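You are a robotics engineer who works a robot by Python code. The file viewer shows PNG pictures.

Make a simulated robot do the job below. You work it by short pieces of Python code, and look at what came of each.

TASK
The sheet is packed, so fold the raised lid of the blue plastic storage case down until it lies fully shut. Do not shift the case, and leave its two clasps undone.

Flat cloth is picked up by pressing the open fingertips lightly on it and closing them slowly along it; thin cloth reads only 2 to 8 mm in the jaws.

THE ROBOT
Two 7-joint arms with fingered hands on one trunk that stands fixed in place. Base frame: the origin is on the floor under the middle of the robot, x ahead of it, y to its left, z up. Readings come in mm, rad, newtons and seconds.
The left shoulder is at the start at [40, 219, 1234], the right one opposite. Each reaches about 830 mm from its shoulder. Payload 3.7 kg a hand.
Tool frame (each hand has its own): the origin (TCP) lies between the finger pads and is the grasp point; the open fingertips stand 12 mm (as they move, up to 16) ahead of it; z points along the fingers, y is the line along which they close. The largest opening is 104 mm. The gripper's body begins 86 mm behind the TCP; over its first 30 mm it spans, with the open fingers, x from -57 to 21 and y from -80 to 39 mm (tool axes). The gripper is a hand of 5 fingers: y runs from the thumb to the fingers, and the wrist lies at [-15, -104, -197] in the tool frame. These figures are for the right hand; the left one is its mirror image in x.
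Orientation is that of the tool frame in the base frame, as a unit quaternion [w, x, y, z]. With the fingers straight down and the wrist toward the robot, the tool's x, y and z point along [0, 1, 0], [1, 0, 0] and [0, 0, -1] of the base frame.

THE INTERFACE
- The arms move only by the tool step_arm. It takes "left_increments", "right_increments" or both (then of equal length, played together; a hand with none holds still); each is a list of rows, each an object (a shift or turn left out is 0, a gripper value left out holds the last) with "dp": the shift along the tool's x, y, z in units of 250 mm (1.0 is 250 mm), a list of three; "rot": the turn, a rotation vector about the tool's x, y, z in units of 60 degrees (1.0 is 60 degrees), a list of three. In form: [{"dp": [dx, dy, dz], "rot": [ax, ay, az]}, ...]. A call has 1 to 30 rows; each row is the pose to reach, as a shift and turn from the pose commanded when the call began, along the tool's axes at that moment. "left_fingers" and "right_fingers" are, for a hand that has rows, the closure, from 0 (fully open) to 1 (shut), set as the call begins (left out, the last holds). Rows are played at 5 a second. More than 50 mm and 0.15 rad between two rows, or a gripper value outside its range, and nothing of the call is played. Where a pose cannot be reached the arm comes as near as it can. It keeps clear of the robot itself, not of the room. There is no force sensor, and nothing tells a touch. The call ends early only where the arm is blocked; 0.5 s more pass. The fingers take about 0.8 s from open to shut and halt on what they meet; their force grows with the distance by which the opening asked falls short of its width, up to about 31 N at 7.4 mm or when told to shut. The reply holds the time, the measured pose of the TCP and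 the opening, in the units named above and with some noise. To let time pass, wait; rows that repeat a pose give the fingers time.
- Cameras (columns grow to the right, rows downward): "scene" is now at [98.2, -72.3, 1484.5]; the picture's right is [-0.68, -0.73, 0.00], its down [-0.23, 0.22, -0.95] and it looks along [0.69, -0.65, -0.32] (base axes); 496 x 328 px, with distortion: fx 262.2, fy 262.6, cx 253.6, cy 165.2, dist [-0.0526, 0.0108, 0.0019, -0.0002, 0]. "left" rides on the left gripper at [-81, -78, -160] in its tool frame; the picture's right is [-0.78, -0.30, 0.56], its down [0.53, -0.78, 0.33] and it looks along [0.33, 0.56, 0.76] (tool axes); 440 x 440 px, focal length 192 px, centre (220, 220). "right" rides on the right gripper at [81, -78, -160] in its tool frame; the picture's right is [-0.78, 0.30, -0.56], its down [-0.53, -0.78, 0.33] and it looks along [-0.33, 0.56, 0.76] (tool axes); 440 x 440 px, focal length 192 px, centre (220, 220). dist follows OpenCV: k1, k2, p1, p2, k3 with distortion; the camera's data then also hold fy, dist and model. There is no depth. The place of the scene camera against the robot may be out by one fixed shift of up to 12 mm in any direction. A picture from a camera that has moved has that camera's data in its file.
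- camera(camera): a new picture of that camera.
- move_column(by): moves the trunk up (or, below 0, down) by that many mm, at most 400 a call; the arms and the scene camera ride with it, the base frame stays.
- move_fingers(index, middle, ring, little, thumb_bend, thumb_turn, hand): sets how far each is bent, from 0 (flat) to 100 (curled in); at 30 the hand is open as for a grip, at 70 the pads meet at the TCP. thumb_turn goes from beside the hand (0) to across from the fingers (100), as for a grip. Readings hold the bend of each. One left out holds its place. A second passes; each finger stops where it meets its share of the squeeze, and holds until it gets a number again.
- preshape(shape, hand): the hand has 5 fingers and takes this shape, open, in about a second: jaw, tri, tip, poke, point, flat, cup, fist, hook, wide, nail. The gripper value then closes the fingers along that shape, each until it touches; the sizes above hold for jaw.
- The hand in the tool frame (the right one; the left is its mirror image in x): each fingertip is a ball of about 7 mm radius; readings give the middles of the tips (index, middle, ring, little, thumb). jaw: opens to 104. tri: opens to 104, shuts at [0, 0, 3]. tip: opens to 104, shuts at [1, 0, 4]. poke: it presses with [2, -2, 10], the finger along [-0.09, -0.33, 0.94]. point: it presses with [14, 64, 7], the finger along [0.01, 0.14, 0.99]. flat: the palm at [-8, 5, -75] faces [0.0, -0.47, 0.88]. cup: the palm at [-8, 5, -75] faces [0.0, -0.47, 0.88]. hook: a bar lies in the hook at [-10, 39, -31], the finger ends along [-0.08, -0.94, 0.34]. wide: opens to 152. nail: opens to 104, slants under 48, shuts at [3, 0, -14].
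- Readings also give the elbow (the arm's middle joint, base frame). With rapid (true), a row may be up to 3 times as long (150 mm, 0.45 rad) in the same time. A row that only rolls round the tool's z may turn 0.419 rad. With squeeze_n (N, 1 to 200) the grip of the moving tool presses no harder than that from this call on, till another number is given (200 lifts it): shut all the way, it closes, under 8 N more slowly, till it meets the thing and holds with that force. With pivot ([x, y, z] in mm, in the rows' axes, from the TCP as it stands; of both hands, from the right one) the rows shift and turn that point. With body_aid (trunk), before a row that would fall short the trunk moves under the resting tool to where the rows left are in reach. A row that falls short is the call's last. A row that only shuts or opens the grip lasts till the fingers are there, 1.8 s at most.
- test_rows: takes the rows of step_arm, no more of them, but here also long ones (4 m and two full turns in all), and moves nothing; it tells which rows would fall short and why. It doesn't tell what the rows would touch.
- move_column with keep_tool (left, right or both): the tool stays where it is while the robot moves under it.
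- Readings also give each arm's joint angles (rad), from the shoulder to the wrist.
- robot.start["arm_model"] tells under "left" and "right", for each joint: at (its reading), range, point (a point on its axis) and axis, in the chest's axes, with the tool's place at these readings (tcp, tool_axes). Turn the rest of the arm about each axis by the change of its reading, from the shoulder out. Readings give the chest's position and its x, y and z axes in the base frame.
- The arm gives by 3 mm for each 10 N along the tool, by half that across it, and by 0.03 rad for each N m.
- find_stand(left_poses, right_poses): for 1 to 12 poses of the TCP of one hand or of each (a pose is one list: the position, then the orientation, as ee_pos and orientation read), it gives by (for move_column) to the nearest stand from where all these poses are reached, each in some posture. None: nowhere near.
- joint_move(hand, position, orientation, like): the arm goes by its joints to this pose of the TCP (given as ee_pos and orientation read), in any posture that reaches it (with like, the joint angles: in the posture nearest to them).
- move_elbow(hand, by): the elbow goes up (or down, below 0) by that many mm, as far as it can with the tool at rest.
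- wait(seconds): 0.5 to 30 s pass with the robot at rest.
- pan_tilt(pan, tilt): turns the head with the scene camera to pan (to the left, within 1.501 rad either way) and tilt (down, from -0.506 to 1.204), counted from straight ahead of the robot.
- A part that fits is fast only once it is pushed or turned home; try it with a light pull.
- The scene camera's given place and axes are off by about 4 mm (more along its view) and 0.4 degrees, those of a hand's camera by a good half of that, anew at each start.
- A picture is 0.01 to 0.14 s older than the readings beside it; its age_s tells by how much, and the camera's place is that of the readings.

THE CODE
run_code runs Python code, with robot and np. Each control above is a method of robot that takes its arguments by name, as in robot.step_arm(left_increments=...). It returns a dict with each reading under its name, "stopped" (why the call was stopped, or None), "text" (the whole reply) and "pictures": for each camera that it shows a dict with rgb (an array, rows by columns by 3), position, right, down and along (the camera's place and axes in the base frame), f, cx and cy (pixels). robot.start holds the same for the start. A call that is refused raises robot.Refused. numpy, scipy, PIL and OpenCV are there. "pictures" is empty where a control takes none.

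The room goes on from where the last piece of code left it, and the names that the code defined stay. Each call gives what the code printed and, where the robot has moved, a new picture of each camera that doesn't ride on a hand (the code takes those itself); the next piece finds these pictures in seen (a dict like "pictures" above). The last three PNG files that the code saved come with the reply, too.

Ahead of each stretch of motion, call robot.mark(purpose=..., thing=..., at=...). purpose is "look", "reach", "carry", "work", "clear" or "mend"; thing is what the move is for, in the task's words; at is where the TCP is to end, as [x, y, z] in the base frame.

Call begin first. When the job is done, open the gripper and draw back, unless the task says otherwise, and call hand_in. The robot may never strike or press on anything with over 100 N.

Request:
begin()

```text
The code runs in /workdir/runs/start0.
time: 0.0
left_ee_pos: [385.4, 219.1, 1419.3]
left_orientation: [0.001, 0.707, 0.707, 0.0]
left_gripper_width: 103.6
left_shape: jaw
left_bend: [30.0, 30.0, 30.0, 30.0, 30.0, 97.0]
left_fingertips: [[-5.1, 58.7, 2.8], [10.6, 59.5, 3.8], [28.1, 60.9, 0.0], [42.9, 57.0, -18.4], [0.1, -59.3, 2.4]]
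left_joint angles: [2.443, 0.792, -1.368, 1.613, 1.756, -1.923, 0.873]
left_elbow: [188.9, 432.0, 1420.1]
right_ee_pos: [208.0, -296.0, 1557.5]
right_orientation: [-0.001, 0.707, 0.707, 0.001]
right_gripper_width: 103.6
right_shape: jaw
right_bend: [30.0, 30.0, 30.0, 30.0, 30.0, 97.0]
right_fingertips: [[5.4, 57.6, 3.6], [-11.2, 59.2, 3.6], [-28.0, 60.0, 0.7], [-43.1, 56.9, -19.4], [0.1, -59.7, 2.8]]
right_joint angles: [0.253, 2.532, 0.824, 1.157, 2.36, -2.005, 0.363]
right_elbow: [-13.1, -388.2, 1495.7]
trunk travel left (down, up): [-471.0, 0.0]
chest position: [1.5, 0.5, 1234.7]
chest axes: [[1.0, -0.0004, -0.0006], [0.0004, 1.0, 0.0001], [0.0006, -0.0001, 1.0]]
head pan, tilt: [-0.75, 0.323]
at 0 s; pictures: scene
```

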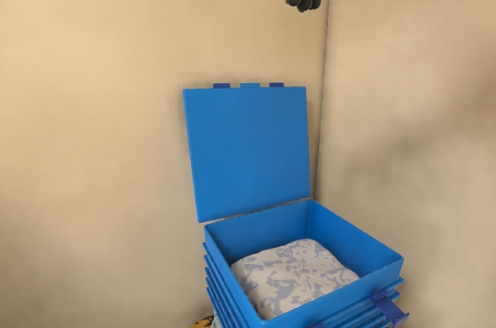

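```python
from PIL import Image
import json
print(robot.start.keys())
print(robot.start['arm_model'])
def save(p,name,s=2):
    im=Image.fromarray(np.asarray(p['rgb']).astype(np.uint8)); im=im.resize((im.width*s,im.height*s),Image.LANCZOS); im.save(name)
P={}
for c in ['scene','left','right']:
    r=robot.camera(camera=c); p=r['pictures'][c]; P[c]=p
    print(c,{k:v for k,v in p.items() if k!='rgb'})
    save(p,c+'.png',3 if c=='scene' else 2)
```

```text
dict_keys(['stopped', 'text', 'time', 'left_ee_pos', 'left_orientation', 'left_gripper_width', 'left_shape', 'left_bend', 'left_fingertips', 'left_joint angles', 'left_elbow', 'right_ee_pos', 'right_orientation', 'right_gripper_width', 'right_shape', 'right_bend', 'right_fingertips', 'right_joint angles', 'right_elbow', 'trunk travel left (down, up)', 'chest position', 'chest axes', 'head pan, tilt', 'pictures', 'arm_model'])
{'left': {'at': [2.44329, 0.79168, -1.36886, 1.61199, 1.75615, -1.92283, 0.87179], 'range': [[-1.15192, 2.96706], [-0.40143, 2.56563], [-2.56563, 2.56563], [0.03491, 2.51327], [-2.86234, 2.86234], [-2.00713, 2.00713], [-3.00197, 3.00197]], 'point': [[39.3, 150.7, 0.6], [39.3, 219.2, 0.6], [82.3, 287.0, 51.8], [188.4, 431.2, 184.6], [223.5, 377.6, 255.9], [278.3, 234.9, 383.4], [311.4, 234.8, 339.5]], 'axis': [[0.0, -1.0, 0.0001], [-0.7663, 0.0001, 0.6425], [-0.4515, -0.7115, -0.5384], [0.8424, -0.141, -0.5201], [-0.2753, 0.7171, -0.6403], [-0.6105, -0.6449, -0.4597], [-0.6021, 0.0009, 0.7984]], 'slides': [False, False, False, False, False, False, False], 'tcp': [382.8, 219.6, 186.2], 'tool_axes': [[-0.001, 1.0, -0.0018], [1.0, 0.001, 0.0003], [0.0003, -0.0018, -1.0]]}, 'right': {'at': [0.2529, 2.5323, 0.82327, 1.15663, 2.35899, -2.00486, 0.36268], 'range': [[-1.15192, 2.96706], [-0.40143, 2.56563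], [-2.56563, 2.56563], [0.03491, 2.51327], [-2.86234, 2.86234], [-2.00713, 2.00713], [-3.00197, 3.00197]], 'point': [[39.3, -150.5, 0.6], [39.3, -219.0, 0.6], [19.8, -273.5, 76.2], [-14.8, -388.5, 264.0], [16.6, -373.8, 353.3], [100.9, -310.0, 522.0], [134.1, -309.9, 478.1]], 'axis': [[0.0, -1.0, 0.0001], [-0.9681, 0.0, -0.2508], [-0.2056, -0.5722, 0.7939], [-0.8075, 0.5576, 0.1927], [0.4234, 0.3204, 0.8474], [0.2829, -0.9354, 0.2123], [0.6028, 0.0012, -0.7979]], 'slides': [False, False, False, False, False, False, False], 'tcp': [205.6, -294.7, 324.9], 'tool_axes': [[0.0001, 1.0, 0.0017], [1.0, -0.0001, 0.0012], [0.0012, 0.0017, -1.0]]}}
scene {'position': array([  98.2,  -72.3, 1484.5]), 'right': array([-6.823e-01, -7.311e-01,  3.000e-04]), 'down': array([-0.2323,  0.2164, -0.9483]), 'along': array([ 0.6932, -0.6471, -0.3175]), 'f': 262.2, 'cx': 253.6, 'cy': 165.2, 'fy': 262.6, 'dist': array([-0.0526,  0.0108,  0.0019, -0.0002,  0.    ]), 'model': 'radial', 'age_s': 0.023}
left {'position': array([ 306.5,  138.5, 1579.9]), 'right': array([-0.2972, -0.7766, -0.5555]), 'down': array([-0.7775,  0.5345, -0.3313]), 'along': array([ 0.5542,  0.3334, -0.7627]), 'f': 192.5, 'cx': 220.0, 'cy': 220.0, 'age_s': 0.041}
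right {'position': array([ 128.2, -213.4, 1718.6]), 'right': array([ 0.2956, -0.7781,  0.5542]), 'down': array([-0.7767, -0.5336, -0.3347]), 'along': array([ 0.5562, -0.3315, -0.7621]), 'f': 192.5, 'cx': 220.0, 'cy': 220.0, 'age_s': 0.047}
at 0 s; pictures: scene.png, left.png, right.png
```

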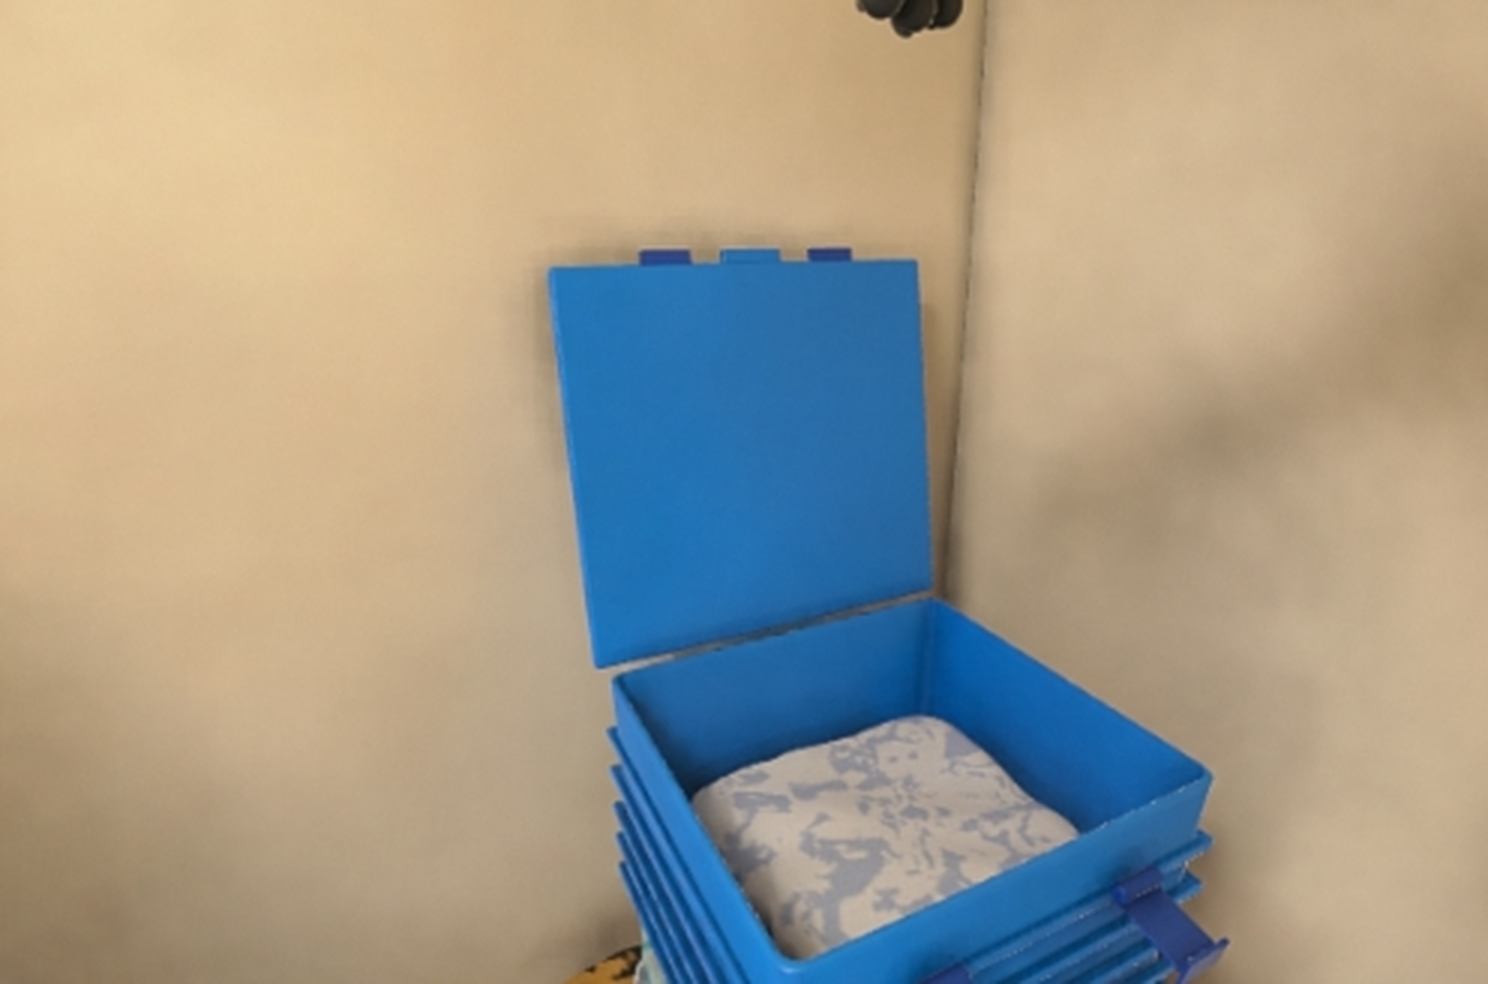

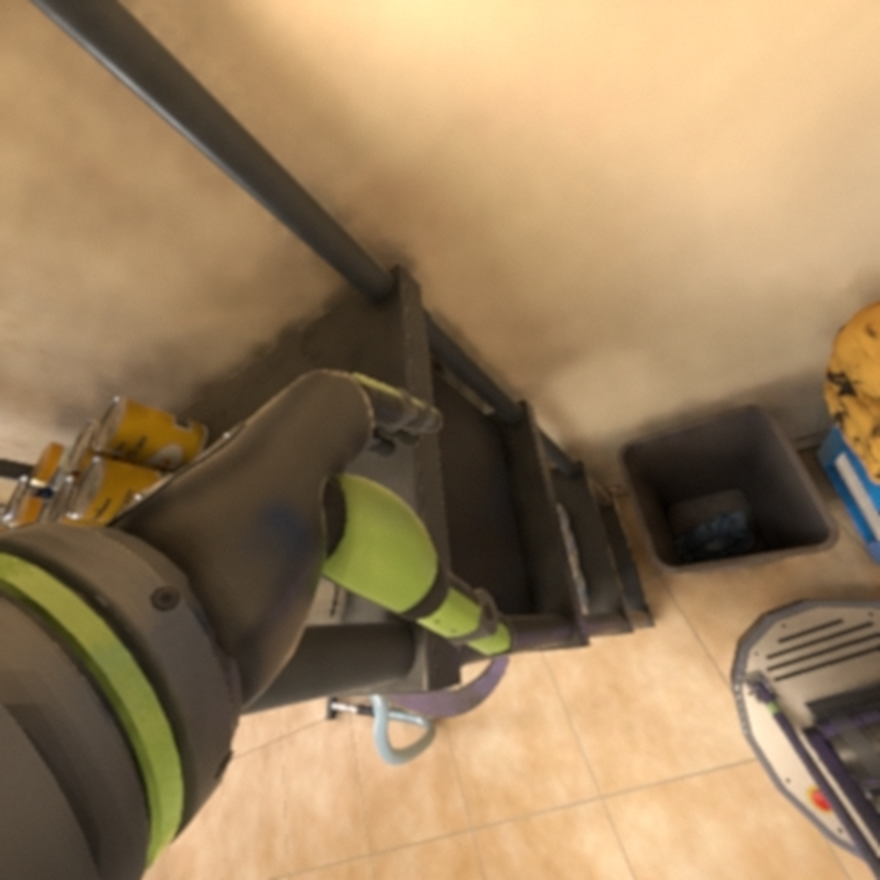

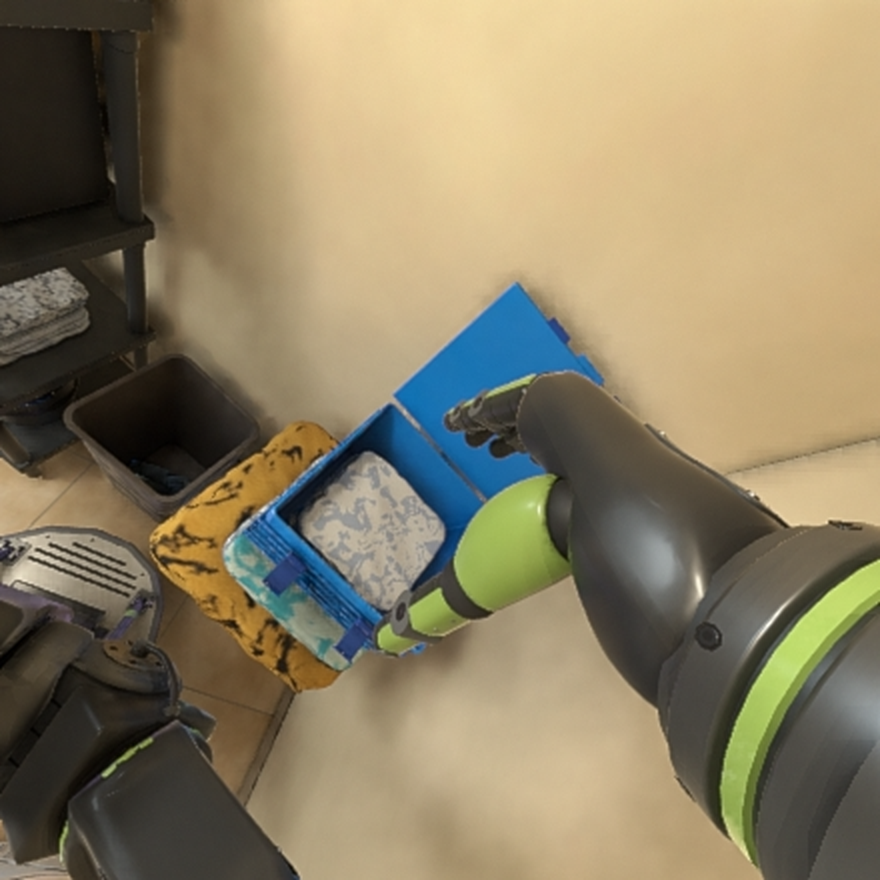

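```python
import cv2
from PIL import ImageDraw
def crop(p,box,s,name,grid=10,pts=None):
    im=Image.fromarray(np.asarray(p['rgb']).astype(np.uint8)).crop(box)
    im=im.resize((im.width*s,im.height*s),Image.BICUBIC)
    d=ImageDraw.Draw(im)
    if grid:
        for x in range((box[0]//grid+1)*grid,box[2],grid):
            X=(x-box[0]+.5)*s; d.line([X,0,X,8],fill='red'); d.text((X-8,10),str(x),fill='red')
            for y in range((box[1]//grid+1)*grid,box[3],grid):
                Y=(y-box[1]+.5)*s; d.point([X,Y],fill='white'); d.ellipse([X-1,Y-1,X+1,Y+1],fill='white')
        for y in range((box[1]//grid+1)*grid,box[3],grid):
            Y=(y-box[1]+.5)*s; d.line([0,Y,8,Y],fill='red'); d.text((10,Y-5),str(y),fill='red')
    if pts is not None:
        for q in pts:
            X=(q[0]-box[0]+.5)*s;Y=(q[1]-box[1]+.5)*s; d.ellipse([X-3,Y-3,X+3,Y+3],outline='red')
    im.save(name)
crop(P['scene'],(170,70,330,240),7,'a.png')
crop(P['scene'],(190,185,425,328),6,'b.png')
crop(P['right'],(100,130,320,345),6,'c.png')
```

```text
at 0 s; pictures: a.png, b.png, c.png
```

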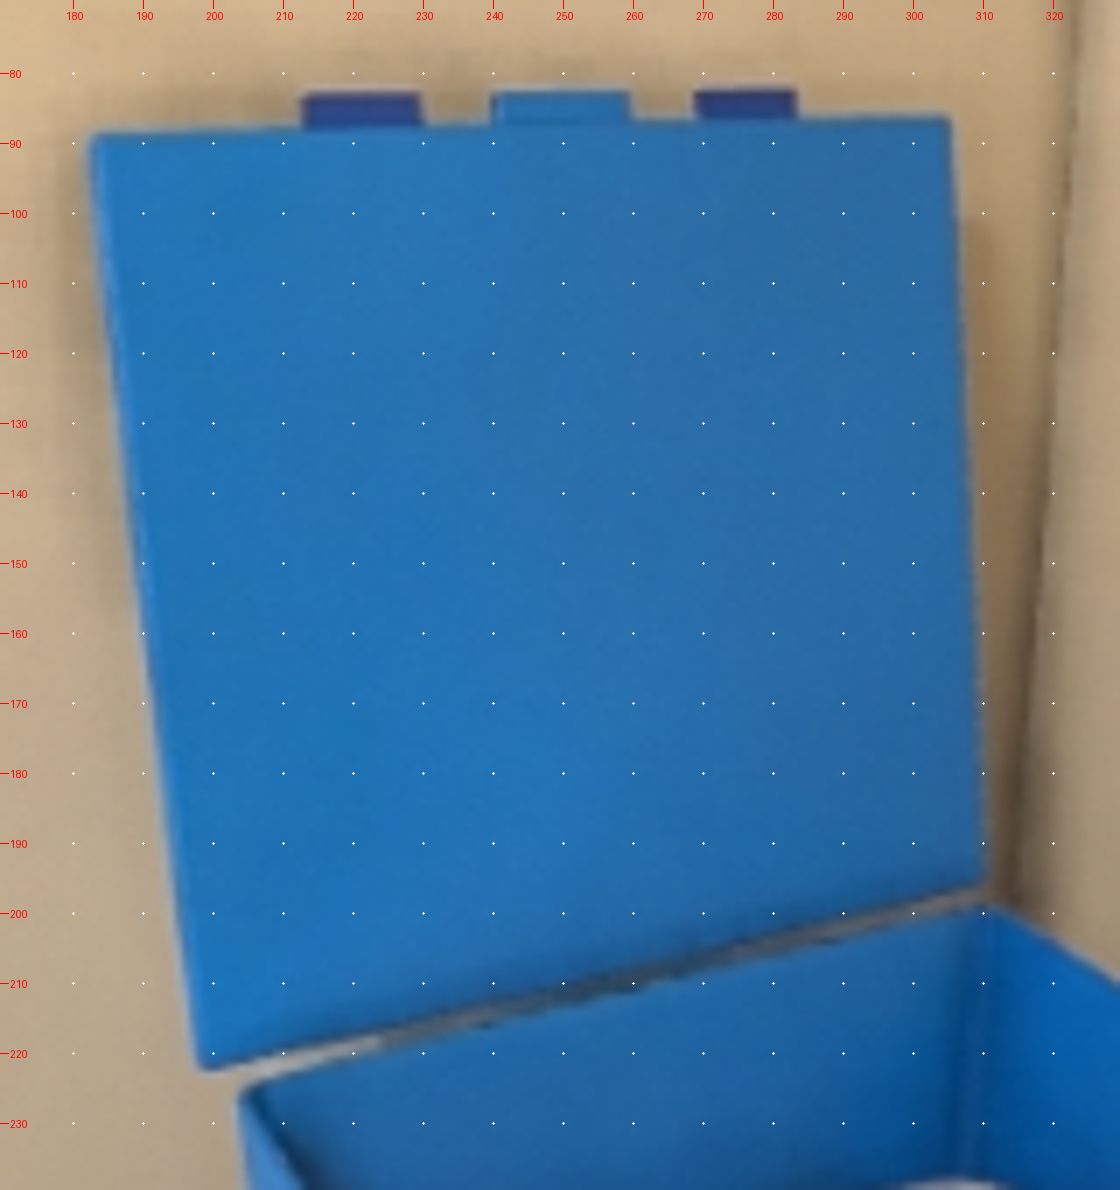

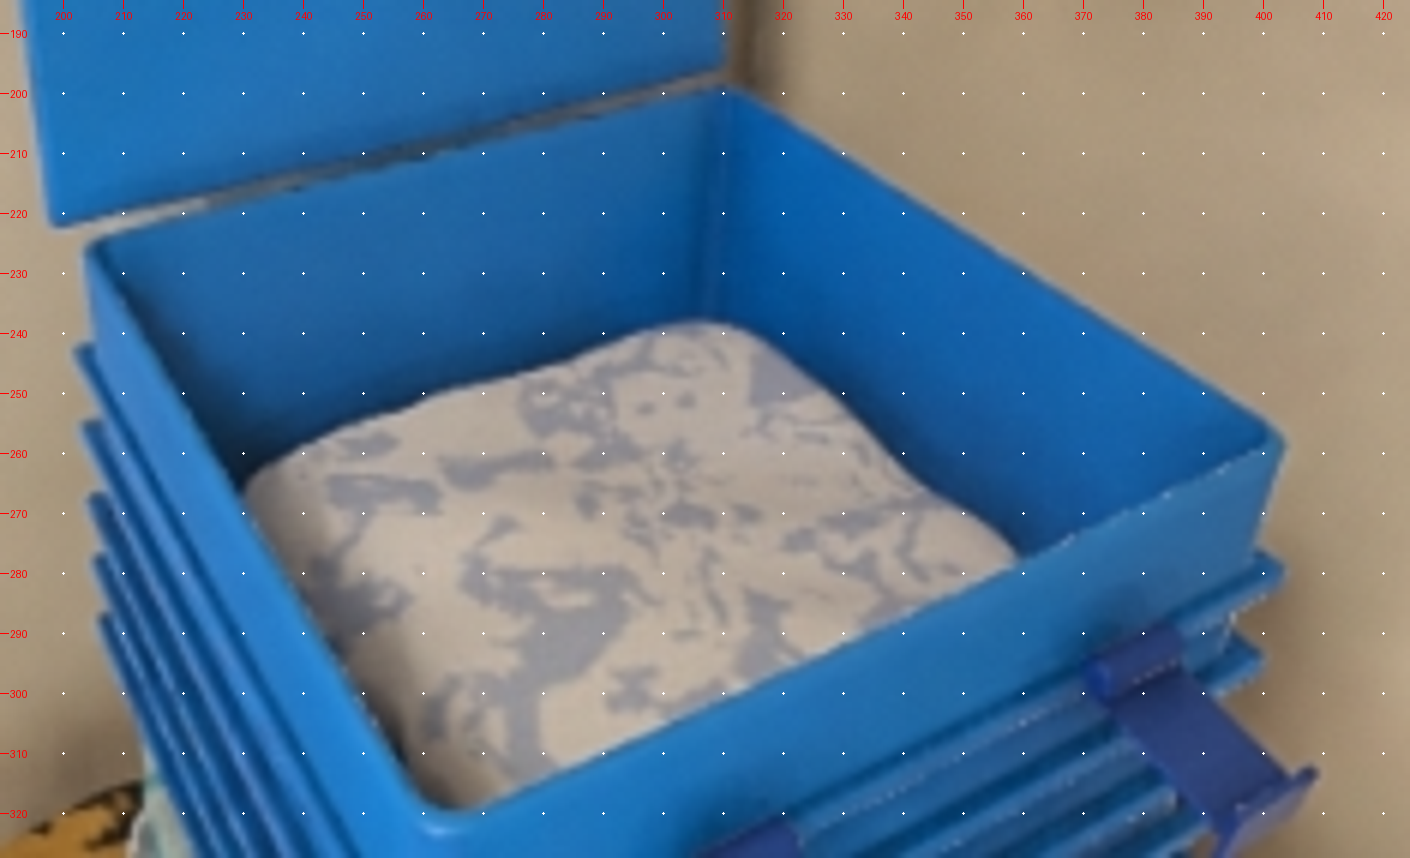

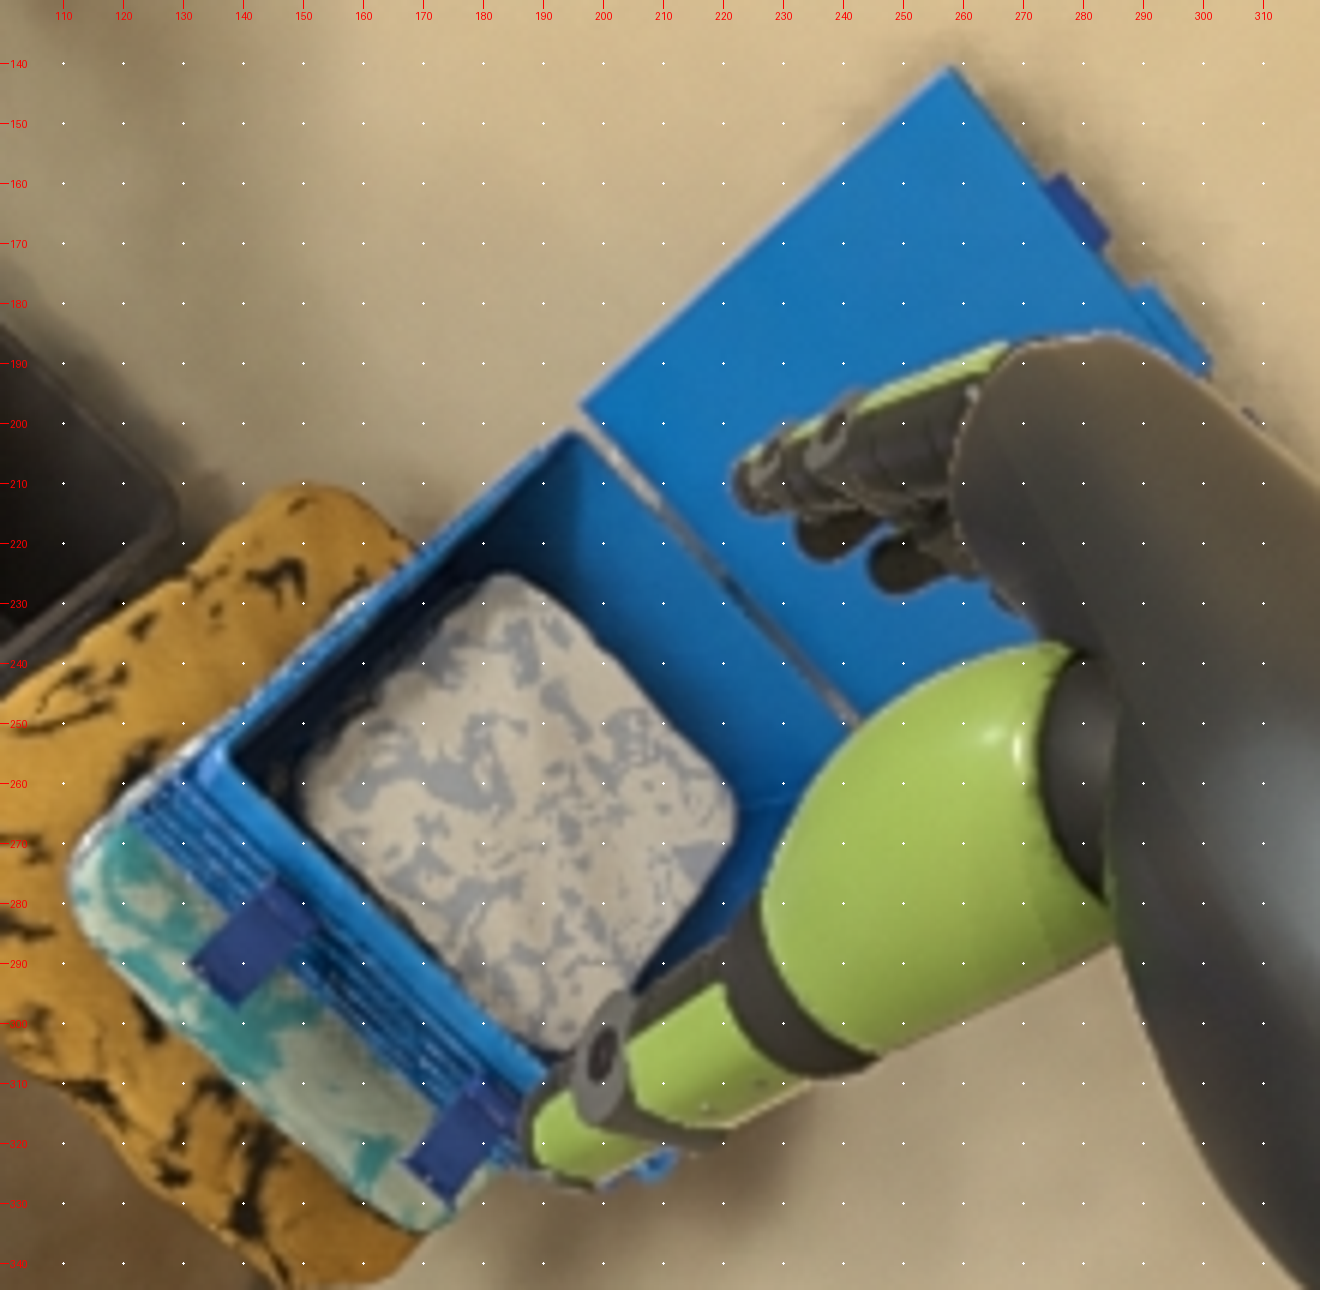

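```python
np.set_printoptions(precision=3,suppress=True,linewidth=160)
def ray(p,u,v):
    f=p['f']; fy=p.get('fy',f)
    if 'dist' in p and p['dist'] is not None:
        K=np.array([[f,0,p['cx']],[0,fy,p['cy']],[0,0,1.]])
        x,y=cv2.undistortPoints(np.array([[[u,v]]],float),K,np.array(p['dist'],float))[0,0]
    else: x,y=(u-p['cx'])/f,(v-p['cy'])/fy
    d=x*np.array(p['right'])+y*np.array(p['down'])+np.array(p['along'])
    return np.array(p['position'],float),d/np.linalg.norm(d)
def proj(p,X):
    X=np.atleast_2d(X)-np.array(p['position']); z=X@p['along']; x=X@p['right']/z; y=X@p['down']/z
    if 'dist' in p and p['dist'] is not None:
        k1,k2,p1,p2,k3=p['dist']; r2=x*x+y*y; s=1+k1*r2+k2*r2**2+k3*r2**3
        x,y=x*s+2*p1*x*y+p2*(r2+2*x*x), y*s+p1*(r2+2*y*y)+2*p2*x*y
    return np.c_[x*p['f']+p['cx'],y*p.get('fy',p['f'])+p['cy']]
def tri(obs):
    A=np.zeros((3,3));b=np.zeros(3);R=[ray(*o) for o in obs]
    for o,d in R:
        M=np.eye(3)-np.outer(d,d);A+=M;b+=M@o
    X=np.linalg.solve(A,b)
    return X,[np.linalg.norm(np.cross(X-o,d)) for o,d in R]
S,Rr=P['scene'],P['right']
for n,a,b in [('lidTL',(183.3,88.5),(257.8,140.5)),('lidBL',(198.5,222.5),(196,197)),('rimBL',(204,225),(194.5,200.5)),('rimFL',(263,323),(135,256)),
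  ('catchL_topL',(212.7,82.8),(276.5,158)),('catchL_topR',(229.6,82.6),(284.5,168.5)),('tabL',(239.8,82.6),(291.5,177)),('tabR',(259.5,82.4),(301.7,189.8)),('claspRtip',(393,326),(166,323)),('claspRtip2',(408.5,313),(175,330))]:
    print(n,*tri([(S,*a),(Rr,*b)]))
```

```text
lidTL [ 592.99  -342.712 1463.901] [np.float64(2.0379900985029655), np.float64(2.0379900985031787)]
lidBL [ 542.565 -326.752 1185.867] [np.float64(2.508251395083337), np.float64(2.508251395083303)]
rimBL [ 524.079 -327.898 1187.753] [np.float64(1.5614546960210987), np.float64(1.561454696021002)]
rimFL [ 271.475 -255.451 1184.103] [np.float64(3.5353074657931844), np.float64(3.5353074657933097)]
catchL_topL [ 577.04  -405.133 1473.682] [np.float64(3.2813680754002927), np.float64(3.2813680754001666)]
catchL_topR [ 563.576 -438.186 1474.272] [np.float64(1.8836848872954386), np.float64(1.8836848872953467)]
tabL [ 560.662 -467.232 1473.297] [np.float64(4.062998090746628), np.float64(4.062998090746402)]
tabR [ 545.009 -510.683 1474.065] [np.float64(2.207540574986393), np.float64(2.20754057498621)]
claspRtip [ 162.319 -426.839 1129.631] [np.float64(3.21212923759515), np.float64(3.212129237595153)]
claspRtip2 [ 153.026 -455.016 1142.109] [np.float64(1.8233218829465783), np.float64(1.8233218829465356)]
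at 0 s; pictures: none, as the robot has not moved
```

```python
def onz(p,u,v,z):
    o,d=ray(p,u,v); return o+d*(z-o[2])/d[2]
for n,a in [('BL',(203.3,225)),('BR',(310.5,198.3)),('FR',(404.5,257)),('FL',(262.5,324.5))]:
    print(n,onz(S,*a,1186))
print(onz(S,310.5,195.5,1186),onz(S,305.3,86.2,1464),onz(S,183.3,88.5,1464))
# subpixel edges
def edgepts(p,a,b,n=15,w=3.0,margin=.12):
    im=np.asarray(p['rgb']).astype(np.float32); f=im[...,2]-im[...,0]
    a=np.array(a,float);b=np.array(b,float);t=(b-a)/np.linalg.norm(b-a);nn=np.array([-t[1],t[0]])
    out=[]
    for s in np.linspace(margin,1-margin,n):
        c=a+(b-a)*s; ks=np.arange(-w,w+.01,.1); q=c+ks[:,None]*nn
        v=cv2.remap(f,q[:,0].astype(np.float32)[None],q[:,1].astype(np.float32)[None],cv2.INTER_LINEAR)[0]
        mid=(v[:5].mean()+v[-5:].mean())/2; i=np.argmin(abs(v-mid)); out.append(q[i])
    return np.array(out)
from scipy.optimize import least_squares
def model(x):
    cx,cy,h,yaw,W,D,ang,L,ho,hz,Wl=x[:11]
    u=np.array([np.cos(yaw),np.sin(yaw),0]); v=np.array([-u[1],u[0],0]); z=np.array([0,0,1.])
    c=np.array([cx,cy,h]) # back rim middle
    r=-u*np.cos(ang)+z*np.sin(ang)
    b=c+u*ho+z*hz
    return dict(BL=c+v*W/2,BR=c-v*W/2,FL=c+v*W/2-u*D,FR=c-v*W/2-u*D,lBL=b+v*Wl/2,lBR=b-v*Wl/2,lTL=b+v*Wl/2+r*L,lTR=b-v*Wl/2+r*L)
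obs=[(S,'BL',(203.3,225)),(S,'BR',(310.5,198.3)),(S,'FR',(404.5,257)),(S,'FL',(262.5,324.5)),(S,'lBL',(198.7,222.5)),(S,'lBR',(310.5,195.5)),(S,'lTL',(184,88.7)),(S,'lTR',(305.3,86.2)),
(Rr,'BL',(194.5,200)),(Rr,'FL',(134.5,255.5)),(Rr,'lBL',(196,197)),(Rr,'lTL',(257.5,141))]
def res(x):
    m=model(x); o=[]
    for p,k,uv in obs:
        X=m[k]-(x[11:14] if p is S else 0)
        o+=list(proj(p,X)[0]-uv)
    return np.r_[o,x[11:14]/6*.7]
x0=[480,-470,1186,-.3,300,270,1.75,280,10,0,300,0,0,0]
s=least_squares(res,x0); print(s.x,np.degrees(s.x[[3,6]]),s.fun); M0=model(s.x); print(M0)
```

```text
BL [ 529.35  -327.647 1186.   ]
BR [ 450.064 -604.097 1186.   ]
FR [ 193.48  -527.895 1186.   ]
FL [ 272.552 -250.812 1186.   ]
[ 460.171 -618.34  1186.   ] [ 532.815 -666.101 1464.   ] [ 612.134 -350.974 1464.   ]
[ 489.066 -471.31  1181.551   -0.283  291.797  270.65     1.743  282.992    8.381    4.442  302.465   -5.605   -1.392    0.022] [-16.234  99.85 ] [-0.545  0.34   0.001  0.414  0.44   0.323  0.147 -0.527  0.446 -0.199 -0.271  0.08  -0.323 -0.192  0.062  0.182  0.505  0.129  0.044 -0.185 -0.065  0.19
 -0.345 -0.229 -0.654 -0.162  0.003]
{'BL': array([ 529.853, -331.229, 1181.551]), 'BR': array([ 448.279, -611.392, 1181.551]), 'FL': array([ 269.994, -255.567, 1181.551]), 'FR': array([ 188.42 , -535.73 , 1181.551]), 'lBL': array([ 539.39 , -328.45 , 1185.993]), 'lBR': array([ 454.834, -618.856, 1185.993]), 'lTL': array([ 585.872, -341.985, 1464.813]), 'lTR': array([ 501.317, -632.39 , 1464.813])}
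at 0 s; pictures: none, as the robot has not moved
```

```python
Lf=P['left']
# vertical room corner
def az(p,u,v):
    o,d=ray(p,u,v); return o[:2],d[:2]/np.linalg.norm(d[:2])
def isect(a,b):
    t=np.linalg.solve(np.c_[a[1],-b[1]],b[0]-a[0]); return a[0]+t[0]*a[1]
for sa in [(328,5),(322,100),(316,180)]:
    for rb in [(366,235.5),(438,219)]:
        print(isect(az(S,*sa),az(Rr,*rb)))
print('right skirting',onz(Rr,122.5,407,0),onz(Rr,146,348,0))
print('tile lines',[onz(Lf,a/2,b/2,0) for a,b in [(300,873),(600,797),(755,760),(545,660),(638,878)]])
crop(Lf,(170,110,440,380),5,'a.png',20)
crop(Rr,(0,0,220,280),5,'b.png',20)
```

```text
[ 574.526 -813.144]
[ 592.339 -840.849]
[ 559.54  -793.008]
[ 576.193 -819.022]
[ 553.83  -785.334]
[ 570.051 -810.719]
right skirting [-309.043 -785.982    0.   ] [  22.176 -768.995    0.   ]
tile lines [array([ -52.649, 2198.536,    0.   ]), array([-46.056, 753.431,   0.   ]), array([-48.311, 289.084,   0.   ]), array([347.818, 749.876,  -0.   ]), array([-229.09 ,  739.388,    0.   ])]
at 0 s; pictures: a.png, b.png
```

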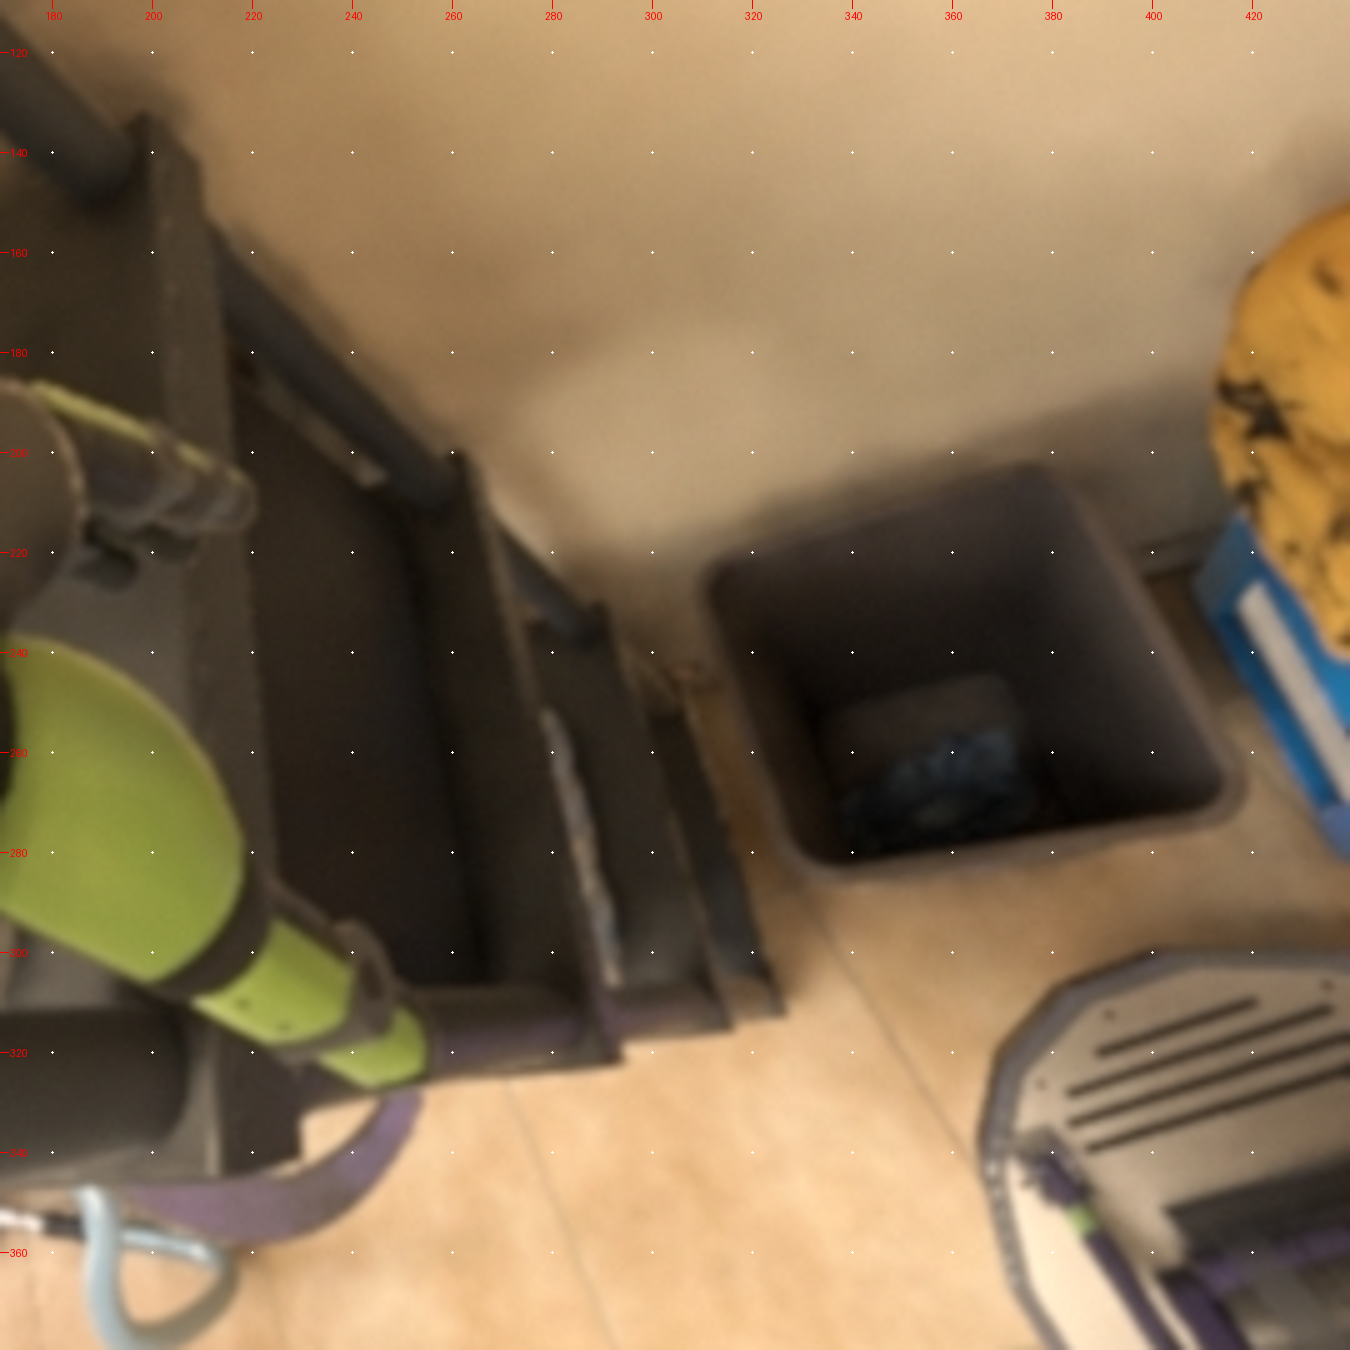

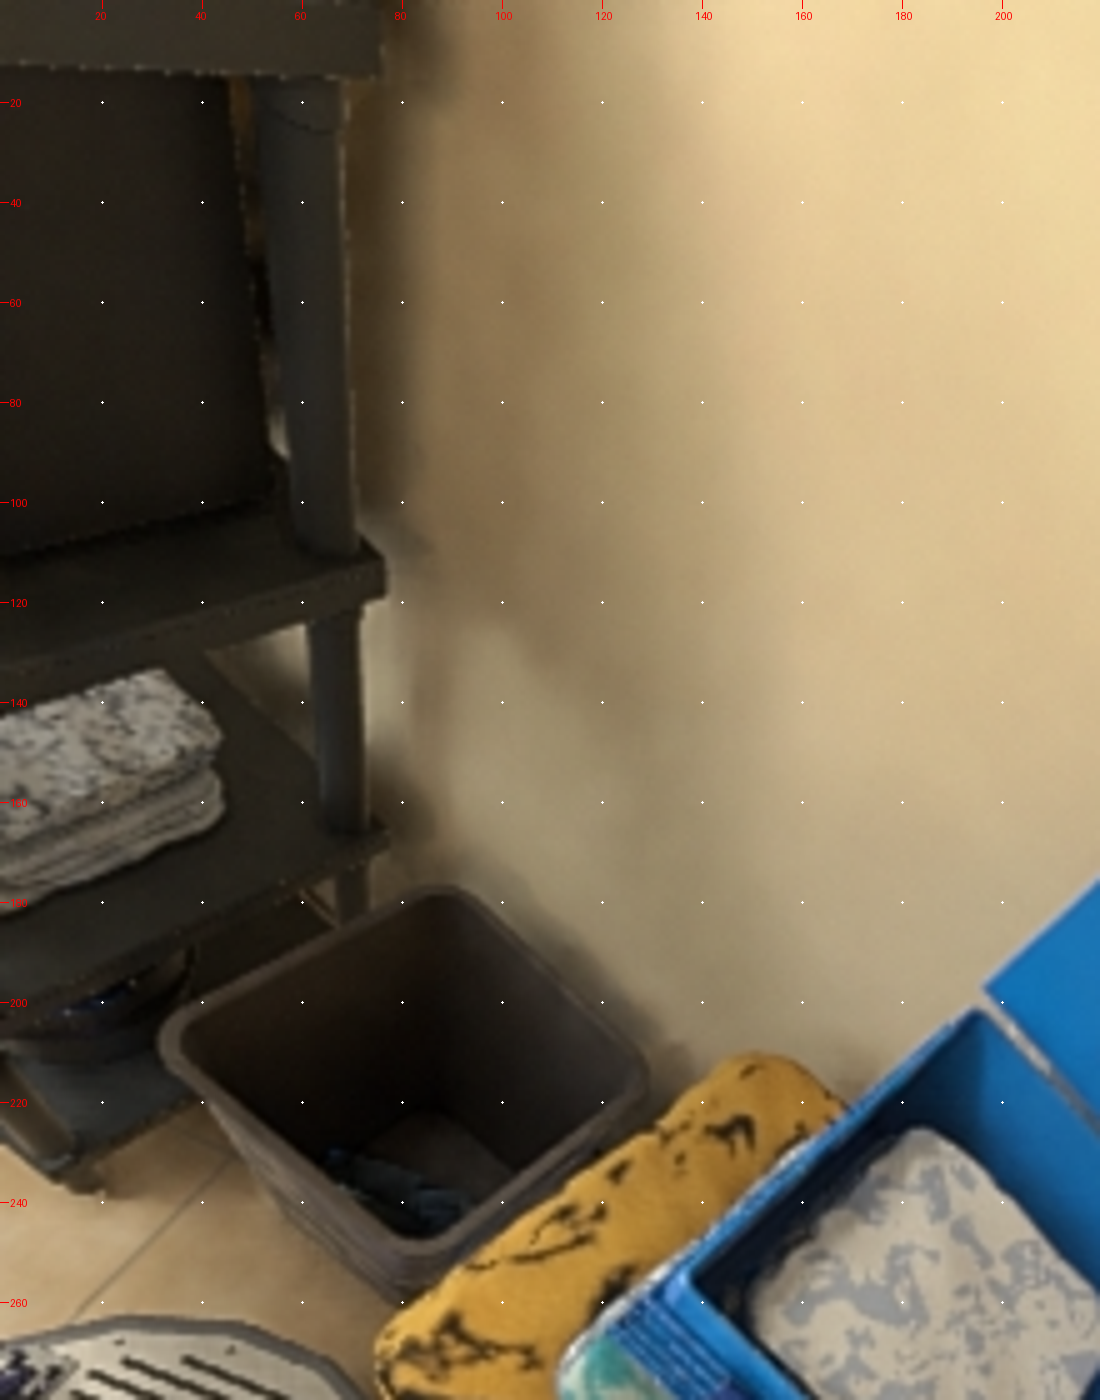

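```python
print('skirt L',onz(Lf,400,225,0),onz(Lf,408,223,0),onz(Lf,312,247,0))
for n,a,b in [('shelf3 back top',(261.5,200),(76.5,111)),('shelf2 back top',(290,230),(77,165)),('shelf4 back bottom',(209.5,143),(76,15)),('shelf1 front',(326.5,312),(12,236)),('bin BL',(309.5,223),(88,176)),('bin BR',(379,201),(130,214)),('bin FR',(418,271),(83,251)),('bin FL',(331,285),(31,208))]:
    print(n,*tri([(Lf,*a),(Rr,*b)]))
X,_=tri([(Lf,209.5,143),(Rr,76,15)])
for z in [X[2],X[2]+40]:
    print(z,onz(Lf,229.5,341,z),onz(Lf,213,344,z),onz(Lf,199,132,z))
crop(Rr,(340,190,440,260),10,'a.png',10)
crop(S,(290,0,360,210),5,'b.png',10)
crop(Lf,(380,195,440,245),14,'c.png',10)
```

```text
skirt L [ 619.979 -325.272    0.   ] [ 610.128 -363.927    0.   ] [752.116 193.211   0.   ]
shelf3 back top [739.29  221.659 939.646] [np.float64(1.4996978237697554), np.float64(1.4996978237698653)]
shelf2 back top [735.357 221.263 544.517] [np.float64(0.9986433347738803), np.float64(0.9986433347740532)]
shelf4 back bottom [ 740.374  218.175 1285.577] [np.float64(0.8001813700803628), np.float64(0.8001813700805102)]
shelf1 front [329.092 330.74   94.125] [np.float64(0.6694216938044284), np.float64(0.669421693804492)]
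bin BL [682.295 121.462 615.019] [np.float64(3.886102945624975), np.float64(3.886102945625083)]
bin BR [ 623.424 -159.717  593.53 ] [np.float64(2.880506602613227), np.float64(2.8805066026132713)]
bin FR [335.151 -86.62  589.275] [np.float64(1.0713248621768647), np.float64(1.0713248621769)]
bin FL [404.548 193.592 593.837] [np.float64(1.3446809287838584), np.float64(1.3446809287837909)]
1285.5766274811674 [ 321.482  324.537 1285.577] [ 326.26   355.859 1285.577] [ 810.029  231.384 1285.577]
1325.5766274811674 [ 319.446  299.253 1325.577] [ 323.574  326.319 1325.577] [ 741.597  218.761 1325.577]
at 0 s; pictures: a.png, b.png, c.png
```

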